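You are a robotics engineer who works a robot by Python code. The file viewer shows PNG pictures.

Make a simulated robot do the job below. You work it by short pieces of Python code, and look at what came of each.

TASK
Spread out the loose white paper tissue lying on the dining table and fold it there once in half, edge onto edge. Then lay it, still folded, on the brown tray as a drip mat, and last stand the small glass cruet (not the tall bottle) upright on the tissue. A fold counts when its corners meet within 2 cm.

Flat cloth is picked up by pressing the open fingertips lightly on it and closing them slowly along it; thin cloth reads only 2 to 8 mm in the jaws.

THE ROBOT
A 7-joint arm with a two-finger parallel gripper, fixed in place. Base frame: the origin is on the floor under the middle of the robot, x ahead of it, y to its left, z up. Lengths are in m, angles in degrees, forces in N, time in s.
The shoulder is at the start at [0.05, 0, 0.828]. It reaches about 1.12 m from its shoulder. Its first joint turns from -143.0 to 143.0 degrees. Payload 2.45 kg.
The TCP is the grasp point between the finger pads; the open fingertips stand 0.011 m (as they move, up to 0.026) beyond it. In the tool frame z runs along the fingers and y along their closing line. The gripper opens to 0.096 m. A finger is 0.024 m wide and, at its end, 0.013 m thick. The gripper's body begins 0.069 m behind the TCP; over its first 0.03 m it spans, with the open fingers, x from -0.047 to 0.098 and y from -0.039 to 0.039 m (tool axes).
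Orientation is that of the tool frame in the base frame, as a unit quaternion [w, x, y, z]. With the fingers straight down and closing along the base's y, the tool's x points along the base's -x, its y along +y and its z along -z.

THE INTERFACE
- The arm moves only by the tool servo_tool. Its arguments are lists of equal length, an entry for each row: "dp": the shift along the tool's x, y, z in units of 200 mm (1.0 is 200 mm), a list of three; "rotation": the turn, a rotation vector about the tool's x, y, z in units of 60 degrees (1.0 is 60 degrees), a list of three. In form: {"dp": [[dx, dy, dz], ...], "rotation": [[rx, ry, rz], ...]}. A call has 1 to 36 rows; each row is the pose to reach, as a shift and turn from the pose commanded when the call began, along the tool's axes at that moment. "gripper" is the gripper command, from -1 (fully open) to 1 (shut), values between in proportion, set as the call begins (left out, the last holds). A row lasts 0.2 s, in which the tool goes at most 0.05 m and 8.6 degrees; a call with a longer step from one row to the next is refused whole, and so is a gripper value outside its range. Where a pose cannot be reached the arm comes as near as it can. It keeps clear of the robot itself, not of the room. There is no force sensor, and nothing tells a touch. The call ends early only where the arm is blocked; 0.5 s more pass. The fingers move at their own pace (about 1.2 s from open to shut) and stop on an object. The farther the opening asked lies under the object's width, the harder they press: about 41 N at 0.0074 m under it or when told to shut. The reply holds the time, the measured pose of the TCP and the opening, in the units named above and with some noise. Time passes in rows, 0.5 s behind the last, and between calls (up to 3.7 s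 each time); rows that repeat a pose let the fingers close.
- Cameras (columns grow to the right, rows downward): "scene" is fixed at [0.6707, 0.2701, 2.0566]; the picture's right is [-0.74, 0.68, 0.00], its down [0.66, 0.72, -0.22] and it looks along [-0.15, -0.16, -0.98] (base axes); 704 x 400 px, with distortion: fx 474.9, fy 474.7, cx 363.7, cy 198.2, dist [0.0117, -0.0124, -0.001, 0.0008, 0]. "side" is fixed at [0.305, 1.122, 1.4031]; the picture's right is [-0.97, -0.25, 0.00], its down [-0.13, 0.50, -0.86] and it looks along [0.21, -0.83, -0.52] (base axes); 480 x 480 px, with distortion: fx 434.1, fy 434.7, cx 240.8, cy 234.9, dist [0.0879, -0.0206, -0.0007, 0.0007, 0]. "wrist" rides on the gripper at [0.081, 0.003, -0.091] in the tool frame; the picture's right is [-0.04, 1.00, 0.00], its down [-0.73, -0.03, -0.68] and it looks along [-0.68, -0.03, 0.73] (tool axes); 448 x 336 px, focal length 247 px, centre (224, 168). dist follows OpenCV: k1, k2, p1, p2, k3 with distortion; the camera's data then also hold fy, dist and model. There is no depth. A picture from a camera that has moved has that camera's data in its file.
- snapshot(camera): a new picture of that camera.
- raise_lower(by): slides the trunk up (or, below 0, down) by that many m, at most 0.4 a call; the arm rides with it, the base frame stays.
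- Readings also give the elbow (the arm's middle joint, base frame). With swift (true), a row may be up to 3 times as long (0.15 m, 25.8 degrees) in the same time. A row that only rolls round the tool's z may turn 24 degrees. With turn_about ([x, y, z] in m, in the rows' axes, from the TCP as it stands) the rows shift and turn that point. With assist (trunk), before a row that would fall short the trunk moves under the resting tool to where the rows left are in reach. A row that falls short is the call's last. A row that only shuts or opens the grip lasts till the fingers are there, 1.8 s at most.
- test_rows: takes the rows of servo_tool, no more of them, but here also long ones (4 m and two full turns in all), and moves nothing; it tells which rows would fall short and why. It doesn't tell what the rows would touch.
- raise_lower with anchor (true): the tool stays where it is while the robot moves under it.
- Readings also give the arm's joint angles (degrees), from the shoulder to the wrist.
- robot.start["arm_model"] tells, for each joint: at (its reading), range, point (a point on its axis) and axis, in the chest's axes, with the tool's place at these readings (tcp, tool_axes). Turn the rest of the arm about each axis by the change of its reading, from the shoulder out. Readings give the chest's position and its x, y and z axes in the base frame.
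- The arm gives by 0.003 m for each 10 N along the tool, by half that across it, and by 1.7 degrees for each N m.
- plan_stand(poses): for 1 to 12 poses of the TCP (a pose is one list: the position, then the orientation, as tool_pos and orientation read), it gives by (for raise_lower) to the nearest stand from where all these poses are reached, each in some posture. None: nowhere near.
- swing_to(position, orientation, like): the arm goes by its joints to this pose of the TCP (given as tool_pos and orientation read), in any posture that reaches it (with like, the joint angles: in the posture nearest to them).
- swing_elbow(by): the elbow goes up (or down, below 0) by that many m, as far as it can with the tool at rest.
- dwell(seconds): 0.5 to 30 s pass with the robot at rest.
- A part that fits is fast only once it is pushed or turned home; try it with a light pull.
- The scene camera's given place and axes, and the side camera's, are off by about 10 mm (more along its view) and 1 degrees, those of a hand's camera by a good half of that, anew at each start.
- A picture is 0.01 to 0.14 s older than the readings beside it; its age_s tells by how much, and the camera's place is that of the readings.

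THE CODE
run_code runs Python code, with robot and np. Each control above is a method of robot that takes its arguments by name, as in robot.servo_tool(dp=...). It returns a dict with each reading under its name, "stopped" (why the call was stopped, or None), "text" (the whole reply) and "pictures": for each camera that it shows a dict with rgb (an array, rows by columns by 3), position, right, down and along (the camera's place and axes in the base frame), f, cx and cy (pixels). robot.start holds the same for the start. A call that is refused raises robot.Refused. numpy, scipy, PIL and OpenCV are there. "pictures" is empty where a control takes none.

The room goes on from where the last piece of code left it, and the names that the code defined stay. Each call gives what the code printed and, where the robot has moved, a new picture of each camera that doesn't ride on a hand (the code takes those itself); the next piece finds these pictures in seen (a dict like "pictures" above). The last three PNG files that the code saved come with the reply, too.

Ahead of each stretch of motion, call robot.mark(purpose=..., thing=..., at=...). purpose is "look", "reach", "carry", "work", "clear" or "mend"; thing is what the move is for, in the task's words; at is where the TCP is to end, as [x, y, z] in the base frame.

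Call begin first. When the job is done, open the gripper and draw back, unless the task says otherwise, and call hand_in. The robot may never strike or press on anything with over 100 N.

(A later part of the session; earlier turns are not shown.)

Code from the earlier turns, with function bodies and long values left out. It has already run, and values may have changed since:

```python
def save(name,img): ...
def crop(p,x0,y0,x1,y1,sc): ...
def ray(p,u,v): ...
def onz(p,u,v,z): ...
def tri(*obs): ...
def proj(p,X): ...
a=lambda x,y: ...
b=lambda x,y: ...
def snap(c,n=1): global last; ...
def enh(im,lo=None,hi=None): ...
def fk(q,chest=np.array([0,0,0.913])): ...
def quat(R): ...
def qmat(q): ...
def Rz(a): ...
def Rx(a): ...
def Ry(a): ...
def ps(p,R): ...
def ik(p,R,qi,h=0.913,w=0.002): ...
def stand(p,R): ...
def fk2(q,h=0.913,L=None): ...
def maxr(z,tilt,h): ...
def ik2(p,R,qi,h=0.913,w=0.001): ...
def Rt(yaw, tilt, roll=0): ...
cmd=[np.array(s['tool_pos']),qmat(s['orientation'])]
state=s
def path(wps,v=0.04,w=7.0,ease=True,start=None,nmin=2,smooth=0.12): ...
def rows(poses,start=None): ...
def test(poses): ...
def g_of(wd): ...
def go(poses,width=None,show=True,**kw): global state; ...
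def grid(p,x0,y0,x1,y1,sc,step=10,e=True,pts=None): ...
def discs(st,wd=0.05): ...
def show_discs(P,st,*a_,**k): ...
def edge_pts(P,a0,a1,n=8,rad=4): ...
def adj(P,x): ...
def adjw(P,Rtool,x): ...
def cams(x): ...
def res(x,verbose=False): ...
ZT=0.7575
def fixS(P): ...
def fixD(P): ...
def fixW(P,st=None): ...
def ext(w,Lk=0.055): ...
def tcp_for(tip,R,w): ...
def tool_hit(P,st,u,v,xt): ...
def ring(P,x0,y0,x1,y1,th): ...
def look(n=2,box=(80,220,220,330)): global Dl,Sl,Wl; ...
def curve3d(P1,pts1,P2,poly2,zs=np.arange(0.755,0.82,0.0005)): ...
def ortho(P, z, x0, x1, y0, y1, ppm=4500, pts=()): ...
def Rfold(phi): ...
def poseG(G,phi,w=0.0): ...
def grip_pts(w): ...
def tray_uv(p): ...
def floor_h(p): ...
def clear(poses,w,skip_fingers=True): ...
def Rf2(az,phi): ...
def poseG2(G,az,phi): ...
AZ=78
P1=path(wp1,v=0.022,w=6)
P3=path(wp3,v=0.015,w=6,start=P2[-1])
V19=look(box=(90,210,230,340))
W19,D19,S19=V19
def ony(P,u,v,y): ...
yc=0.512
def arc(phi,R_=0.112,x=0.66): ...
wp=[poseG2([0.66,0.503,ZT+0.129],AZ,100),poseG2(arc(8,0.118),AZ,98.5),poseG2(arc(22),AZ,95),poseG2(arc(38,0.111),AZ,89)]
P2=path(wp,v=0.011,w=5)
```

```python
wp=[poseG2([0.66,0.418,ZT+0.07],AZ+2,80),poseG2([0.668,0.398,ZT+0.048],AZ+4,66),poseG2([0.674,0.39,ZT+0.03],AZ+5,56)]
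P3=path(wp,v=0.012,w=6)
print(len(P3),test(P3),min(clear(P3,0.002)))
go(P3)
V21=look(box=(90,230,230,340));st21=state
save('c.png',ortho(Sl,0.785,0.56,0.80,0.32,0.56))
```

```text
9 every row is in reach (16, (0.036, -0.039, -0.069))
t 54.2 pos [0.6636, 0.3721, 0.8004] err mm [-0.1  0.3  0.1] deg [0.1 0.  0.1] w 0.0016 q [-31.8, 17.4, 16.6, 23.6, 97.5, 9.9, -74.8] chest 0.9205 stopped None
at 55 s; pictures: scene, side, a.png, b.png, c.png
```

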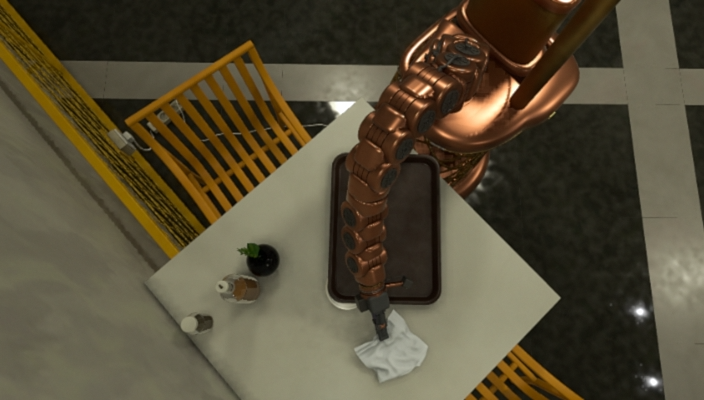

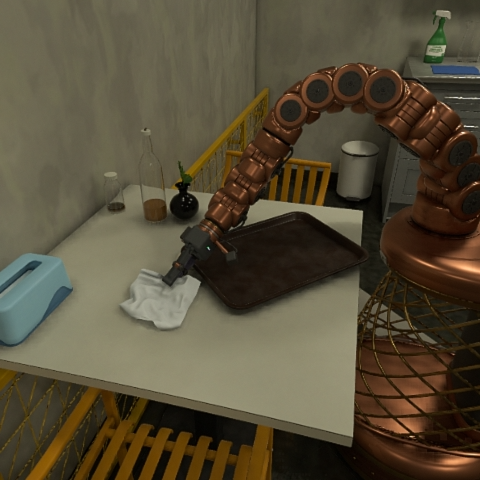

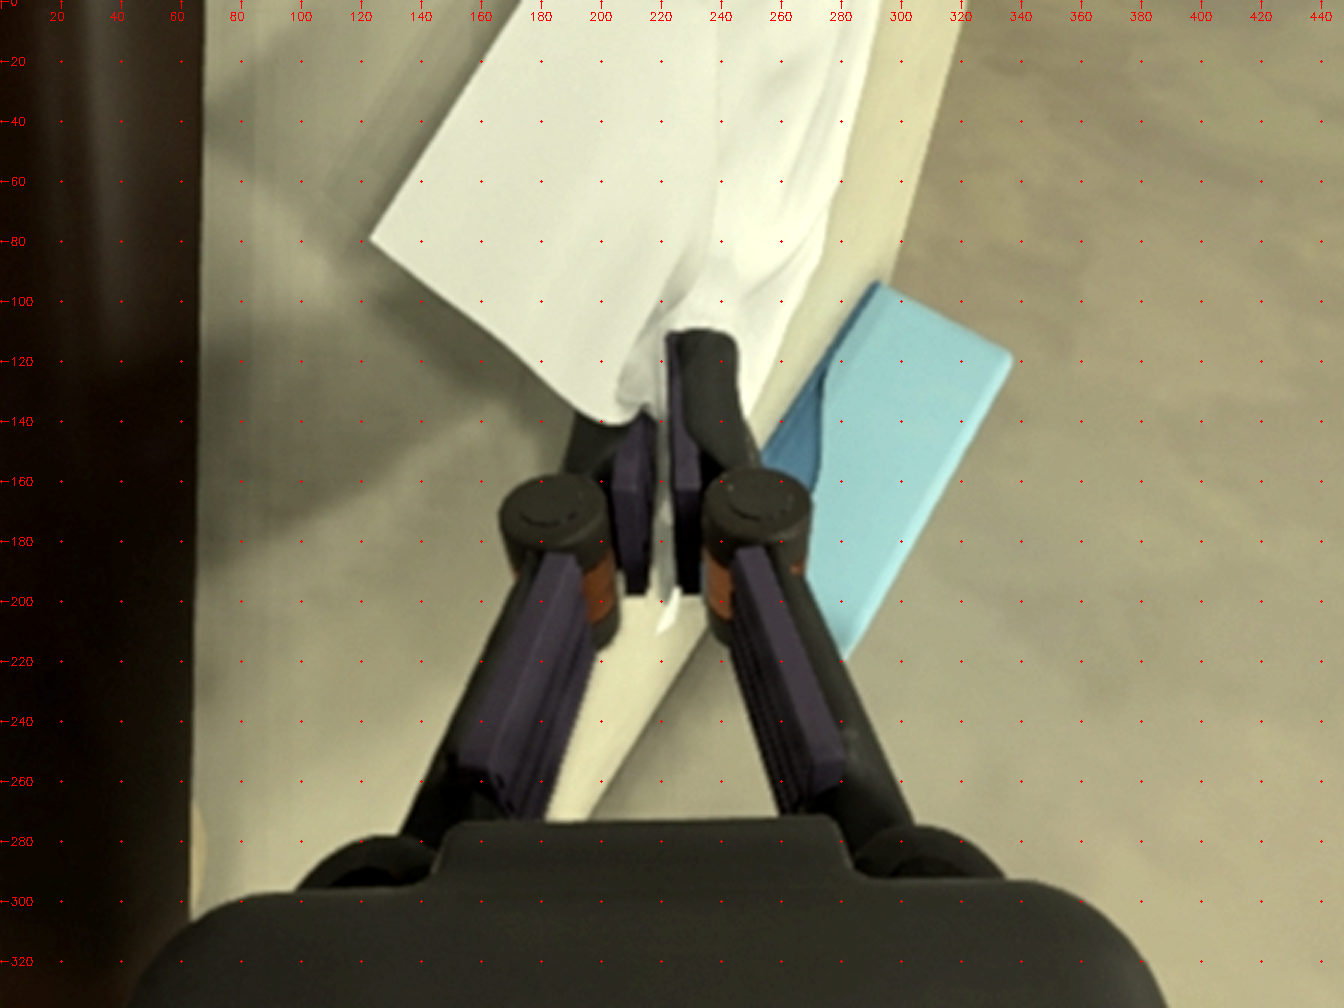

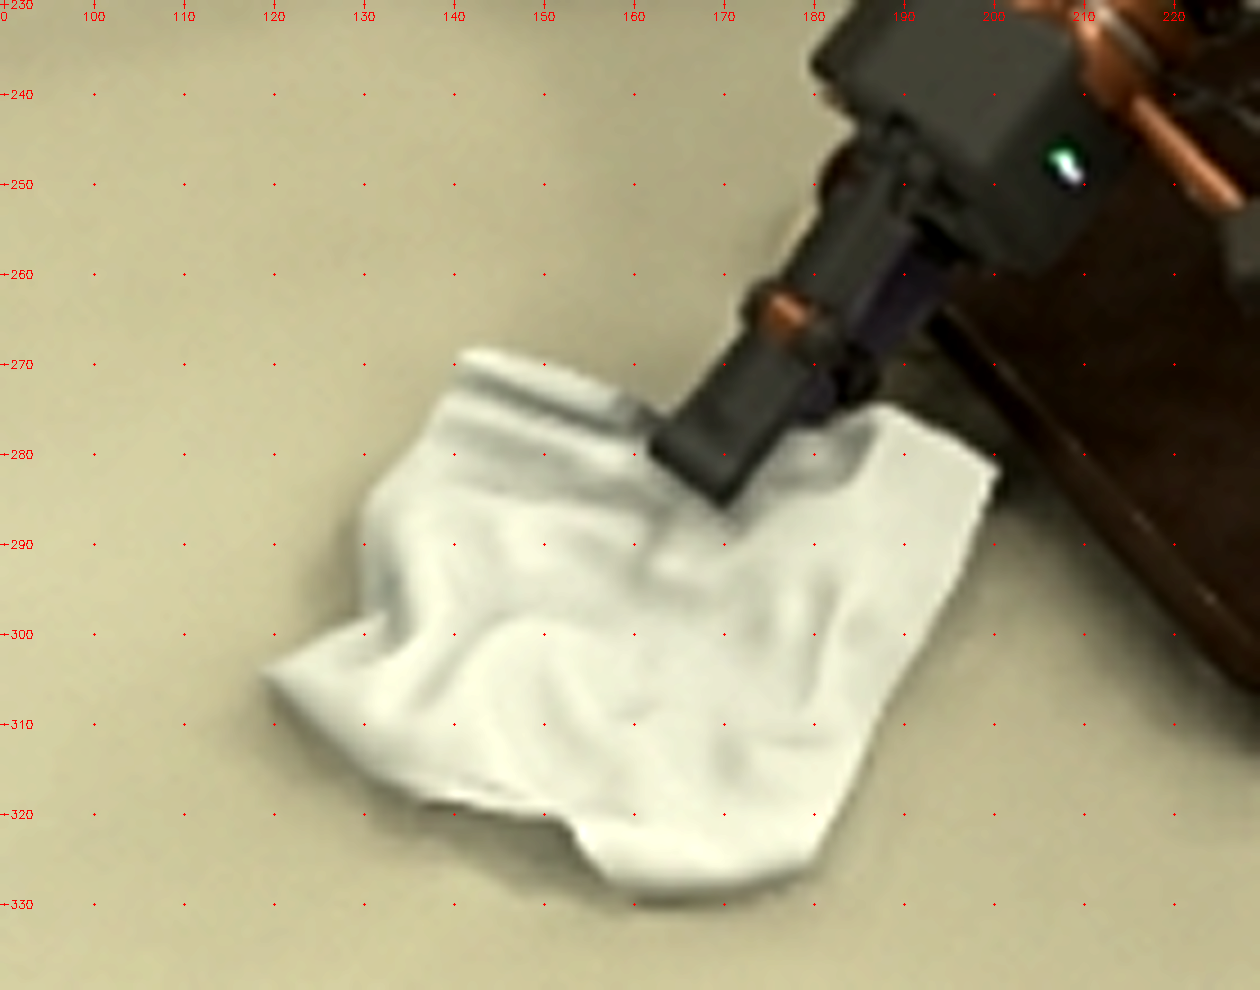

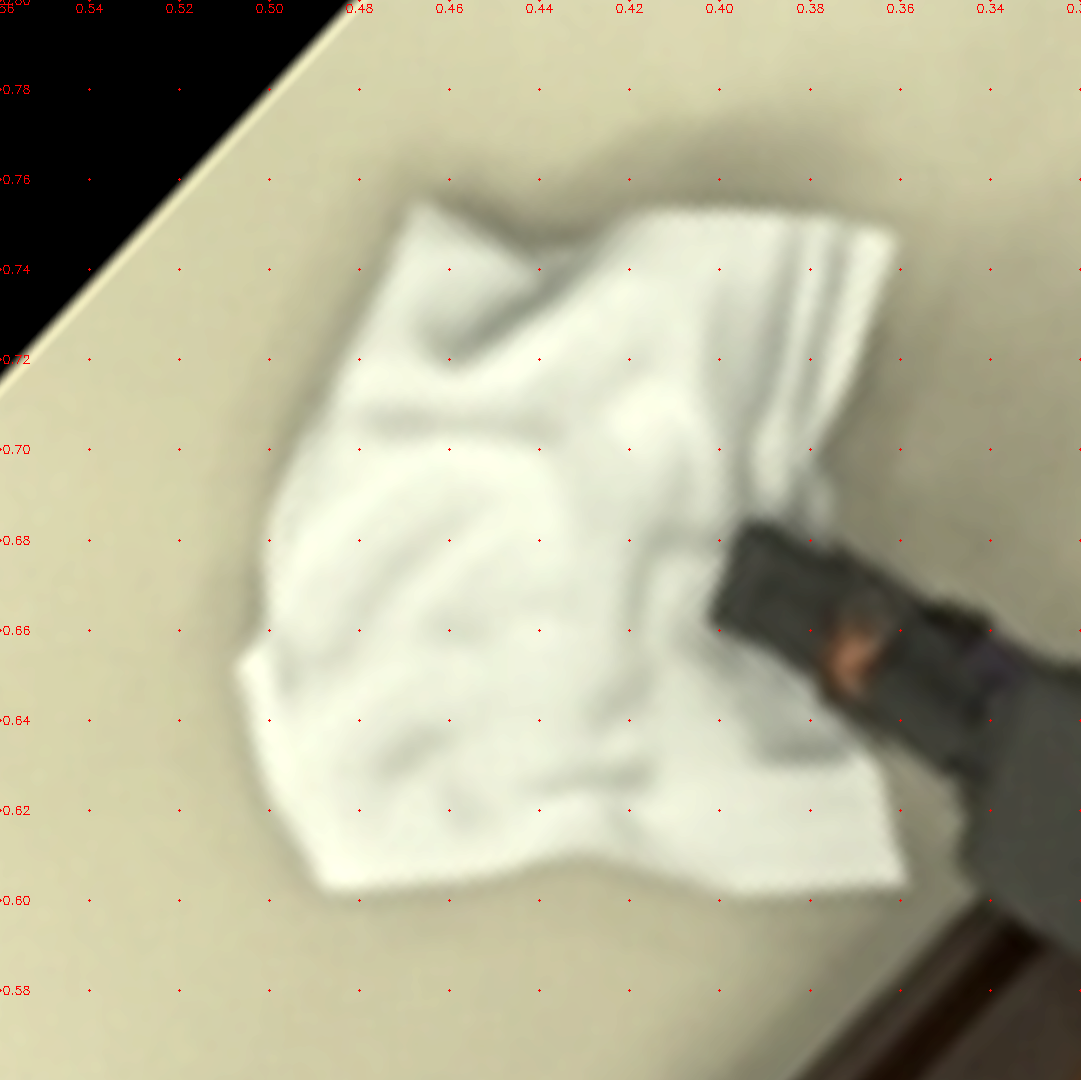

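```python
p,R=cmd
robot.mark(purpose='clear',thing='white paper tissue',at=(p-R[:,2]*0.045+[0,0,0.012]).tolist())
P=[(p+[0,0,0.001],R),(p+[0,0,0.002],R)]+path([(p-R[:,2]*0.028+[0,0,-0.004],R),(p-R[:,2]*0.05+[0,0,0.012],Rf2(AZ+5,46))],v=0.014,w=6,start=(p+[0,0,0.002],R))
print(min(clear(P,0.02,False)),test(P))
go(P,width=0.02)
V22=look(box=(90,230,230,340));st22=state
save('c.png',ortho(Sl,0.78,0.56,0.80,0.32,0.56))
```

```text
(10, (0.012, -0.023, 0.024)) every row is in reach
t 57.3 pos [0.6446, 0.3362, 0.8374] err mm [ 1.8  1.4 -1.1] deg [ 0.1 -0.1  0.2] w 0.0197 q [-24.7, 14.2, 9.2, 25.3, 90.2, 7.3, -61.4] chest 0.9205 stopped None
at 58 s; pictures: scene, side, a.png, b.png, c.png
```

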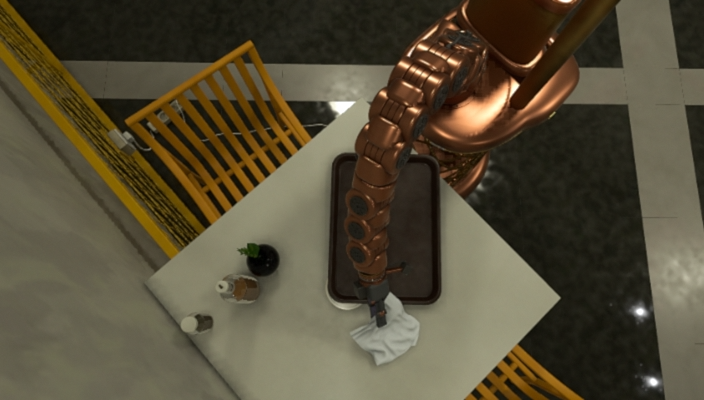

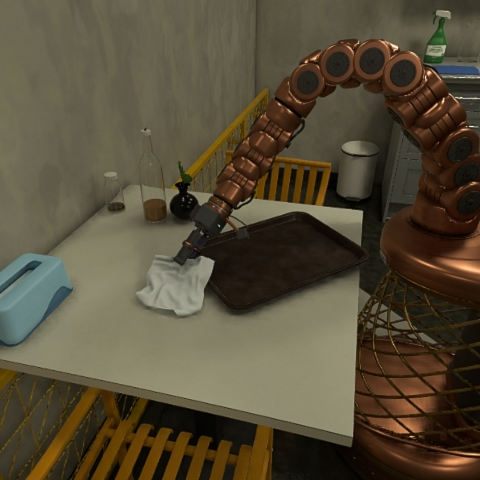

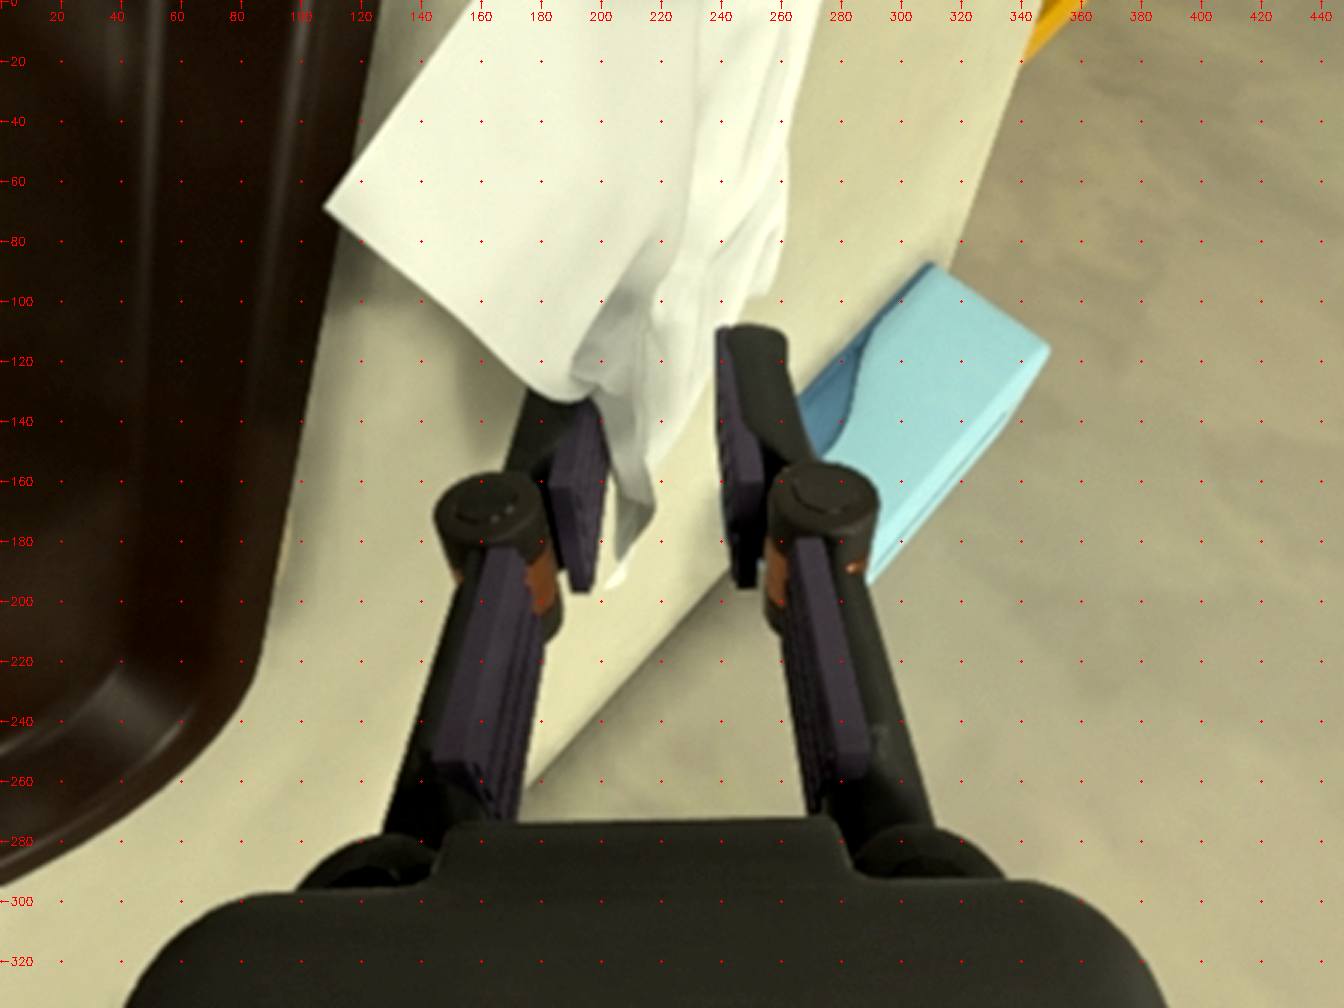

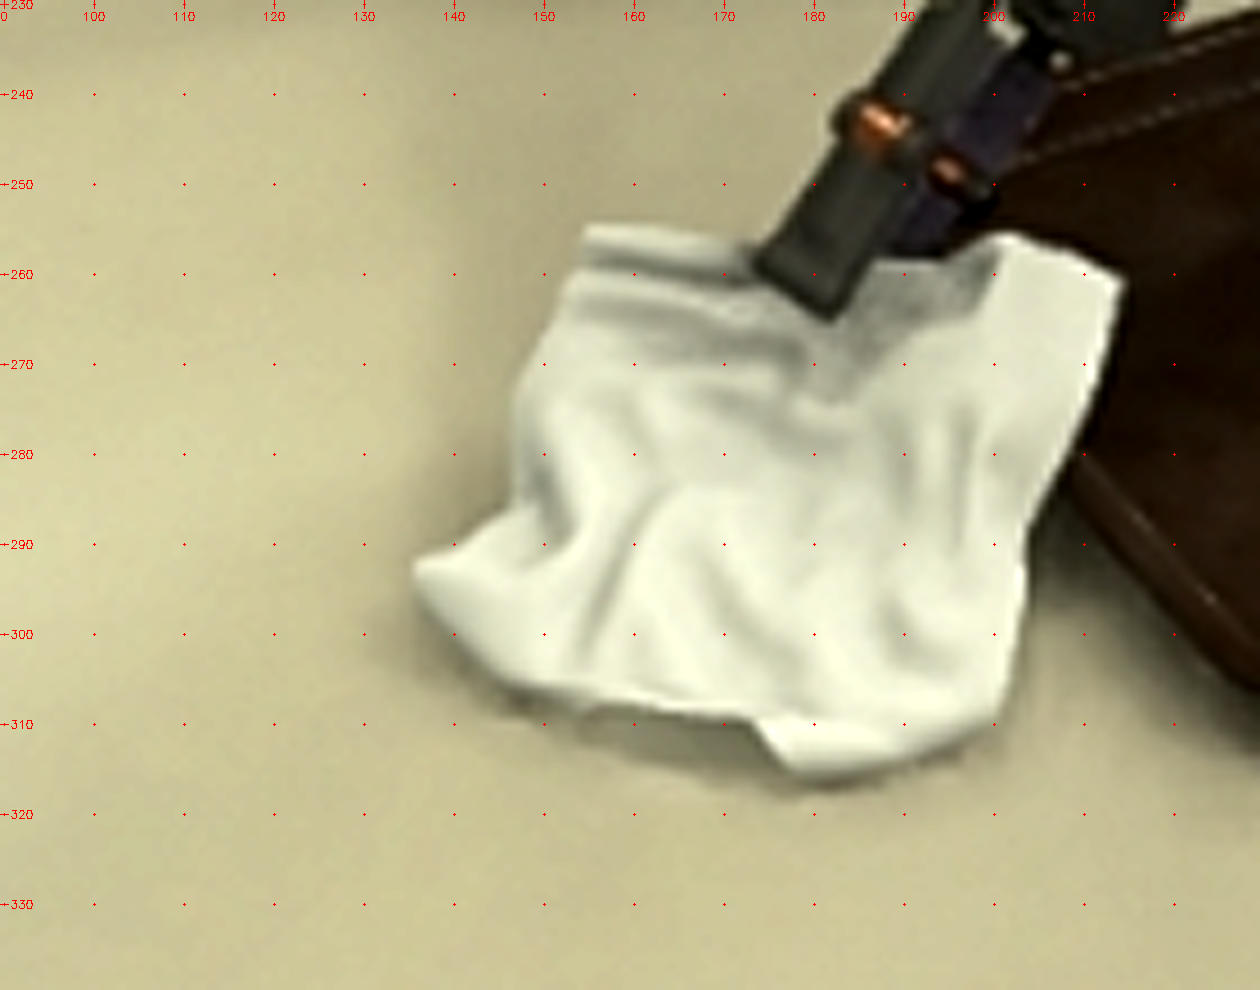

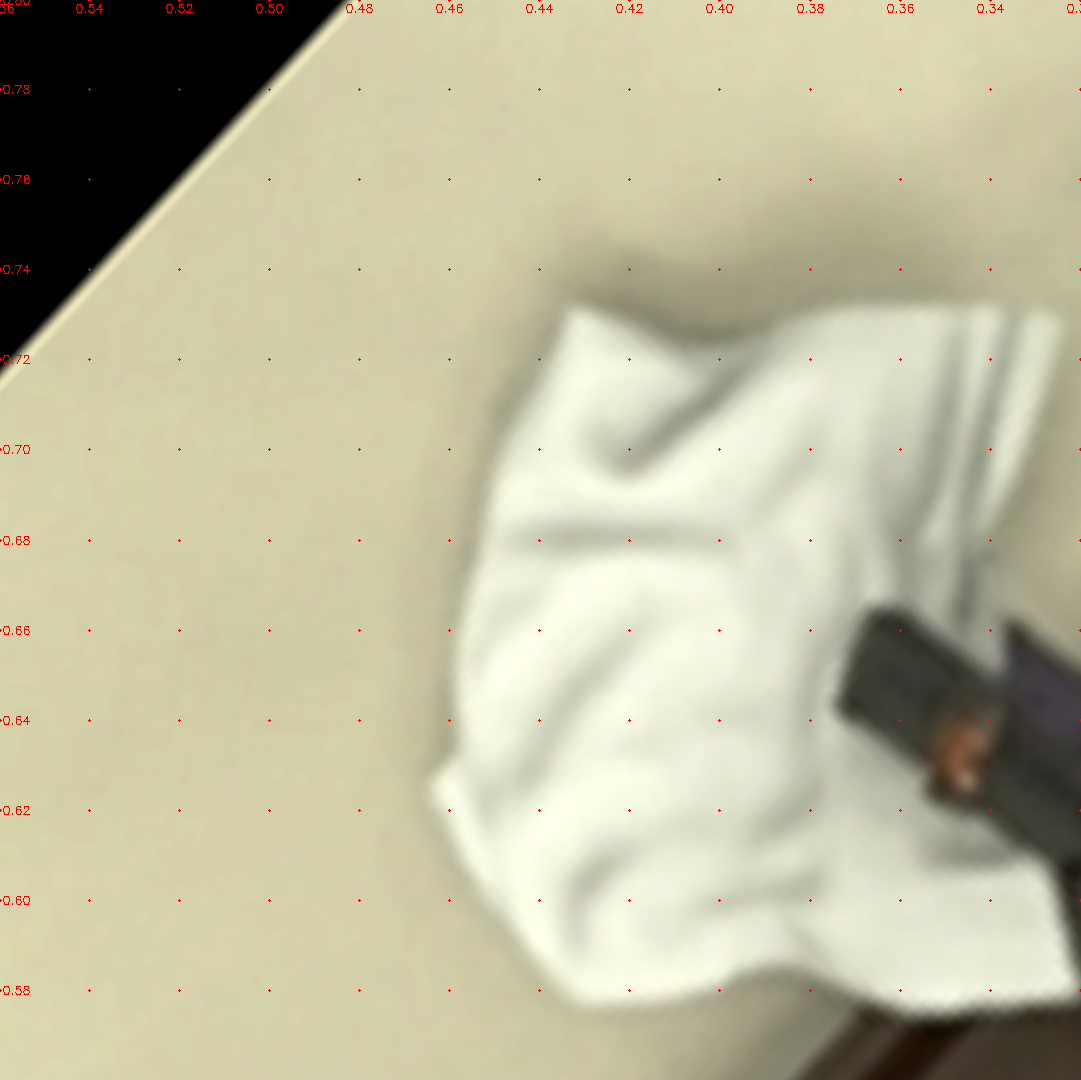

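```python
p,R=cmd
AZ2=AZ+5
wp=[poseG2([0.667,0.378,ZT+0.045],AZ2,44),poseG2([0.675,0.402,ZT+0.026],AZ2,38)]
P=[(p,R),(p,R)]+path(wp,v=0.014,w=6)
robot.mark(purpose='mend',thing='white paper tissue that came along with the finger',at=P[-1][0].tolist())
print(test(P),min(clear(P,0.002,False)))
go(P,width=0.0)
Va=look(n=1,box=(90,230,230,340))
def poseIn(Gin,az,phi,w):
    R=Rf2(az,phi);return (np.array(Gin)-R[:,2]*ext(w)+R[:,1]*w/2,R)
P=[poseIn([0.675,0.397,ZT+0.022],AZ2,33,0.008),poseIn([0.675,0.390,ZT+0.018],AZ2,27,0.024),poseIn([0.675,0.384,ZT+0.015],AZ2,22,0.04),poseIn([0.675,0.378,ZT+0.014],AZ2,18,0.05),poseIn([0.674,0.370,ZT+0.015],AZ2,16,0.05),poseIn([0.674,0.365,ZT+0.02],AZ2,15,0.05)]
print(test(P),clear(P,0.05,False))
```

```text
every row is in reach (15, (0.012, -0.014, 0.023))
t 60.5 pos [0.6647, 0.3895, 0.8018] err mm [-0.6  0.8  0.1] deg [ 0.  -0.2 -0.5] w 0.0016 q [-23.1, 17.0, -2.2, 21.7, 83.7, 6.7, -35.7] chest 0.9205 stopped None
every row is in reach [(3, (0.012, -0.038, 0.022)), (6, (0.012, -0.038, 0.022)), (7, (0.012, -0.038, 0.022)), (8, (0.012, -0.038, 0.022)), (9, (0.012, -0.038, 0.022)), (15, (0.012, -0.038, 0.022))]
at 65 s; pictures: scene, side, a.png, b.png
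```

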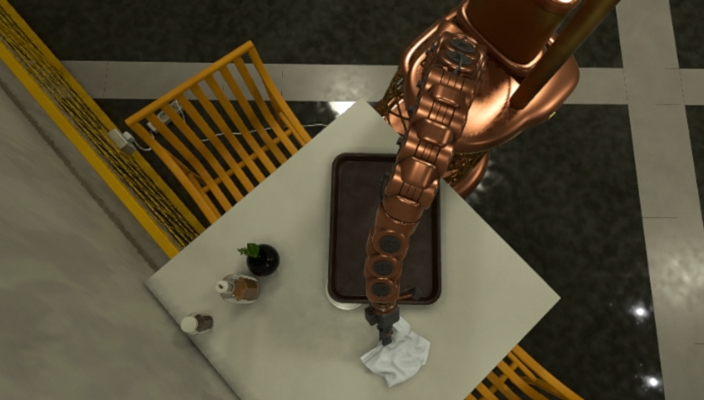

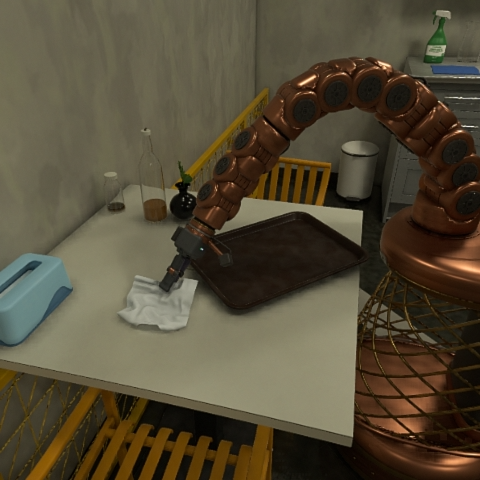

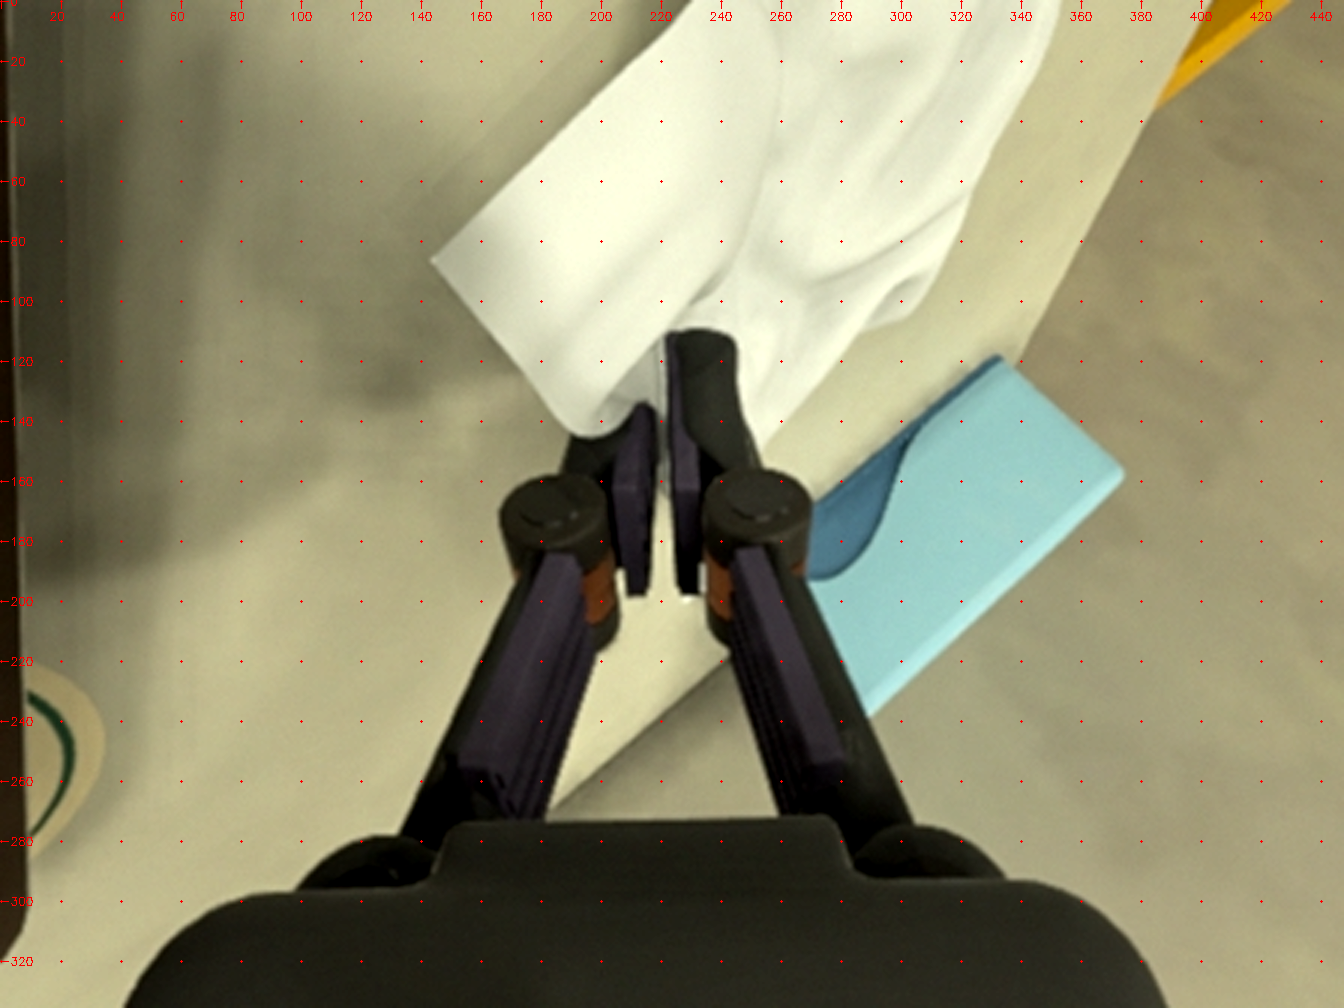

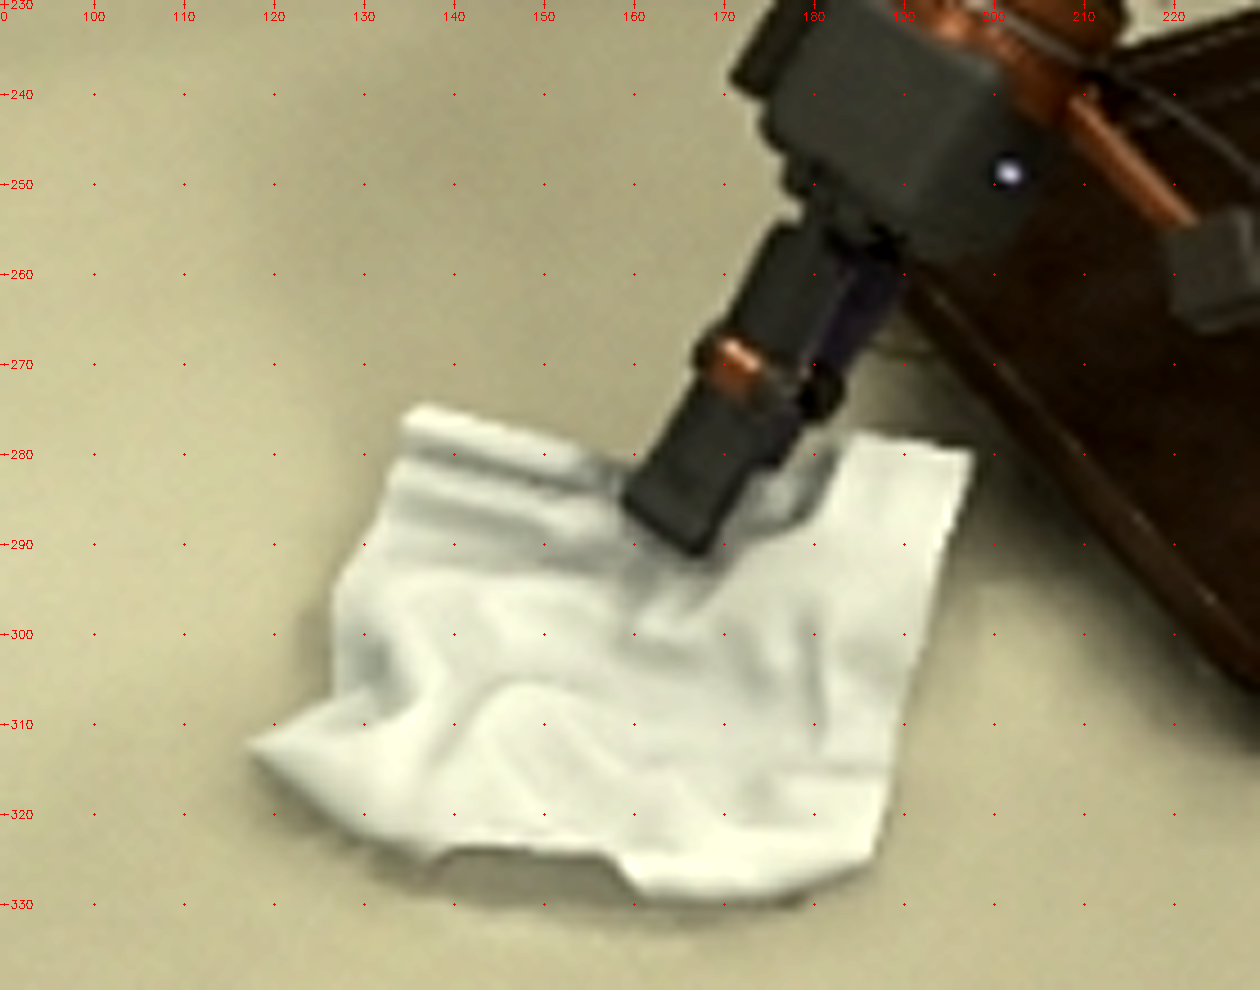

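```python
P=[poseIn([0.675,0.398,ZT+0.023],AZ2,33,0.008),poseIn([0.675,0.391,ZT+0.019],AZ2,27,0.024),poseIn([0.675,0.384,ZT+0.016],AZ2,21,0.04),poseIn([0.675,0.376,ZT+0.014],AZ2,16,0.052),poseIn([0.675,0.367,ZT+0.014],AZ2,13,0.056),poseIn([0.675,0.361,ZT+0.016],AZ2,12,0.056)]
robot.mark(purpose='clear',thing='white paper tissue',at=P[-1][0].tolist())
go(P,width=0.056)
V23=look(box=(90,230,230,340));st23=state
save('c.png',ortho(Sl,0.78,0.56,0.80,0.32,0.56))
```

```text
t 67.3 pos [0.6708, 0.3847, 0.8012] err mm [1.  0.2 0.6] deg [ 0.2 -0.4  0.1] w 0.0561 q [-3.9, 18.8, -22.4, 12.5, 20.5, 15.0, 44.0] chest 0.9205 stopped None
at 67 s; pictures: scene, side, a.png, b.png, c.png
```

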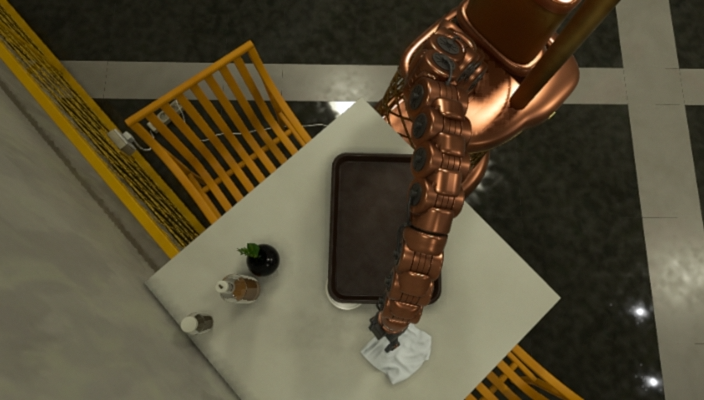

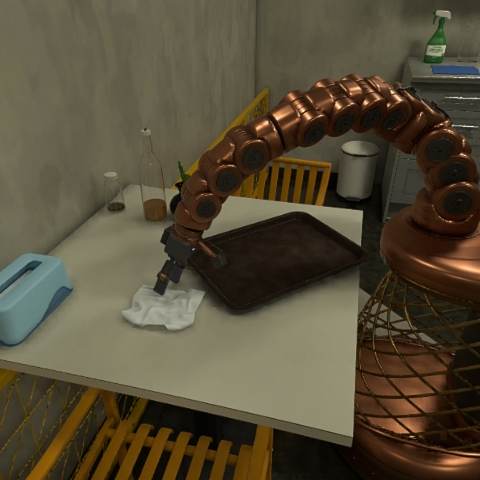

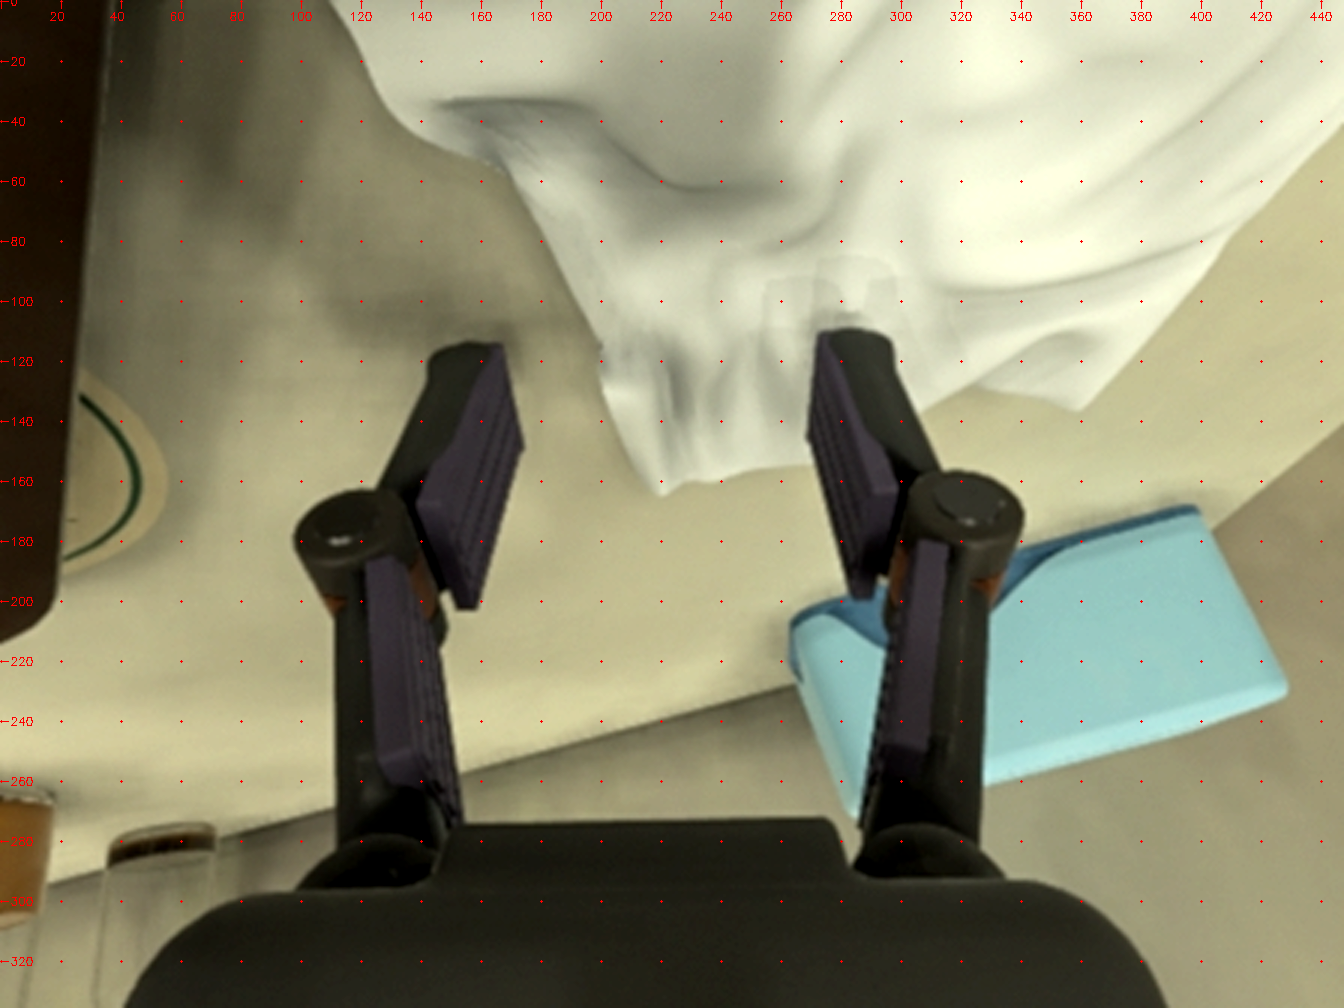

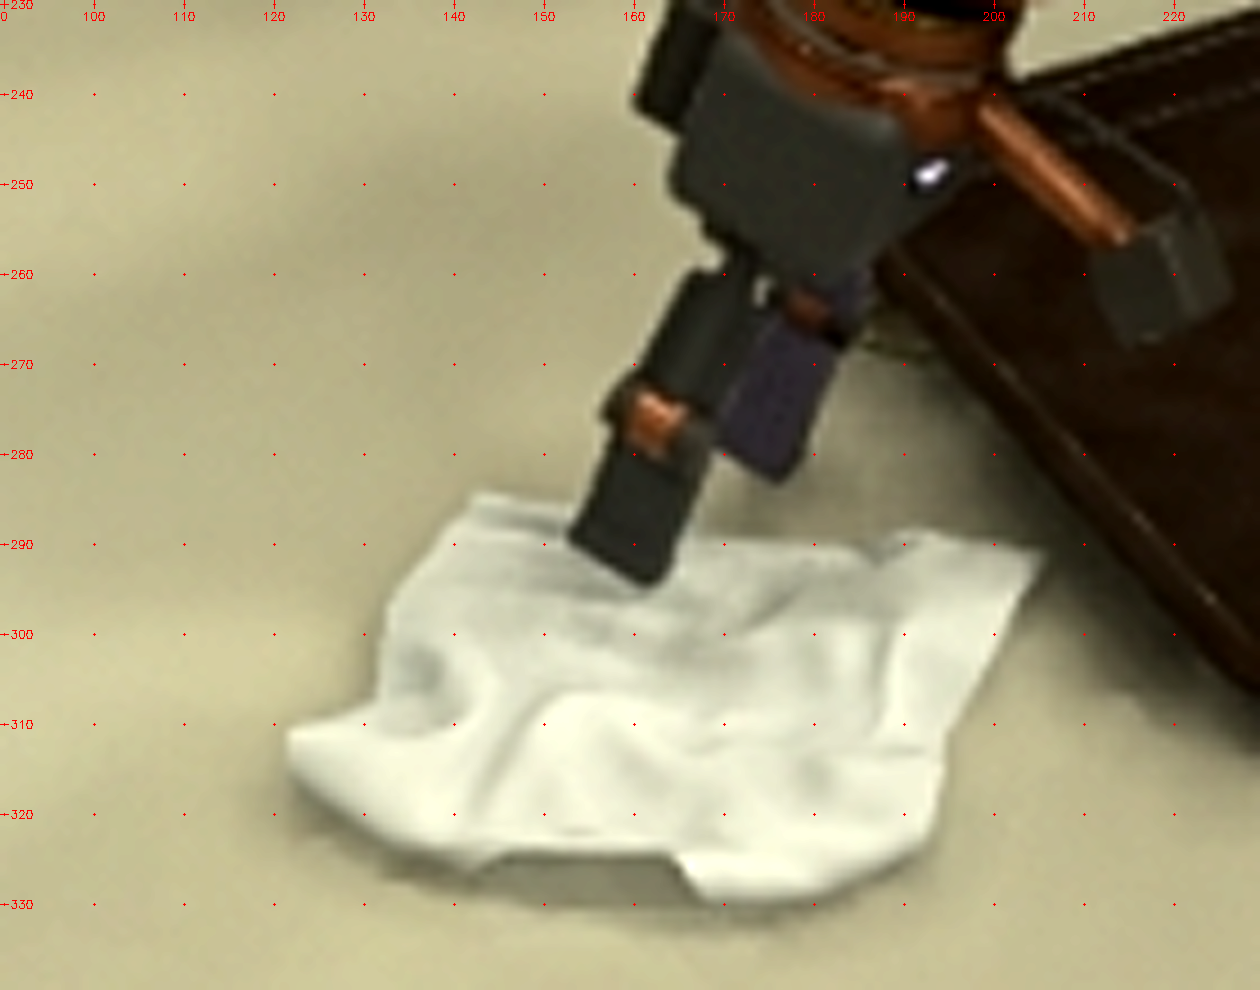

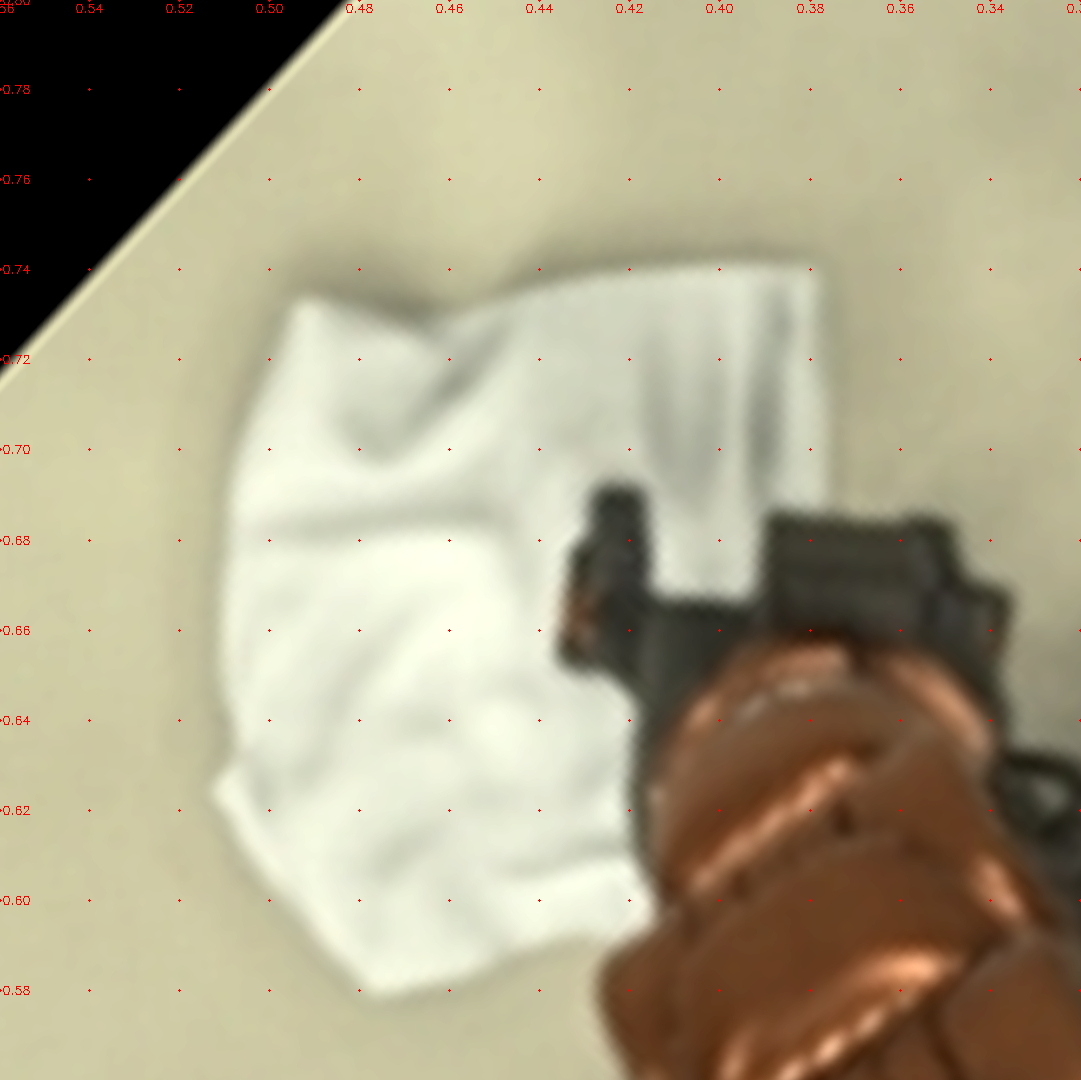

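```python
Rp=Rt(0,4)
p5=np.array([0.64,0.435,0.845])
P=path([(cmd[0]+[-0.008,0.004,0.025],Rf2(AZ2+2,9)@Ry(4)),(p5,Rp)],v=0.025,w=7)
print(len(P),test(P))
robot.mark(purpose='reach',thing='middle line of the white paper tissue',at=[0.66,0.443,0.785])
go(P,width=0.064)
V24=look(n=3,box=(100,260,220,345));st24=state
save('c.png',ortho(Wl,0.775,0.55,0.79,0.32,0.56))
```

```text
6 every row is in reach
t 69.2 pos [0.641, 0.4364, 0.8444] err mm [ 1.   1.4 -0.6] deg [-0.1 -0.  -0. ] w 0.0636 q [-19.4, 26.7, -12.0, -1.5, 1.1, 34.0, 43.4] chest 0.9203 stopped None
at 69 s; pictures: scene, side, a.png, b.png, c.png
```

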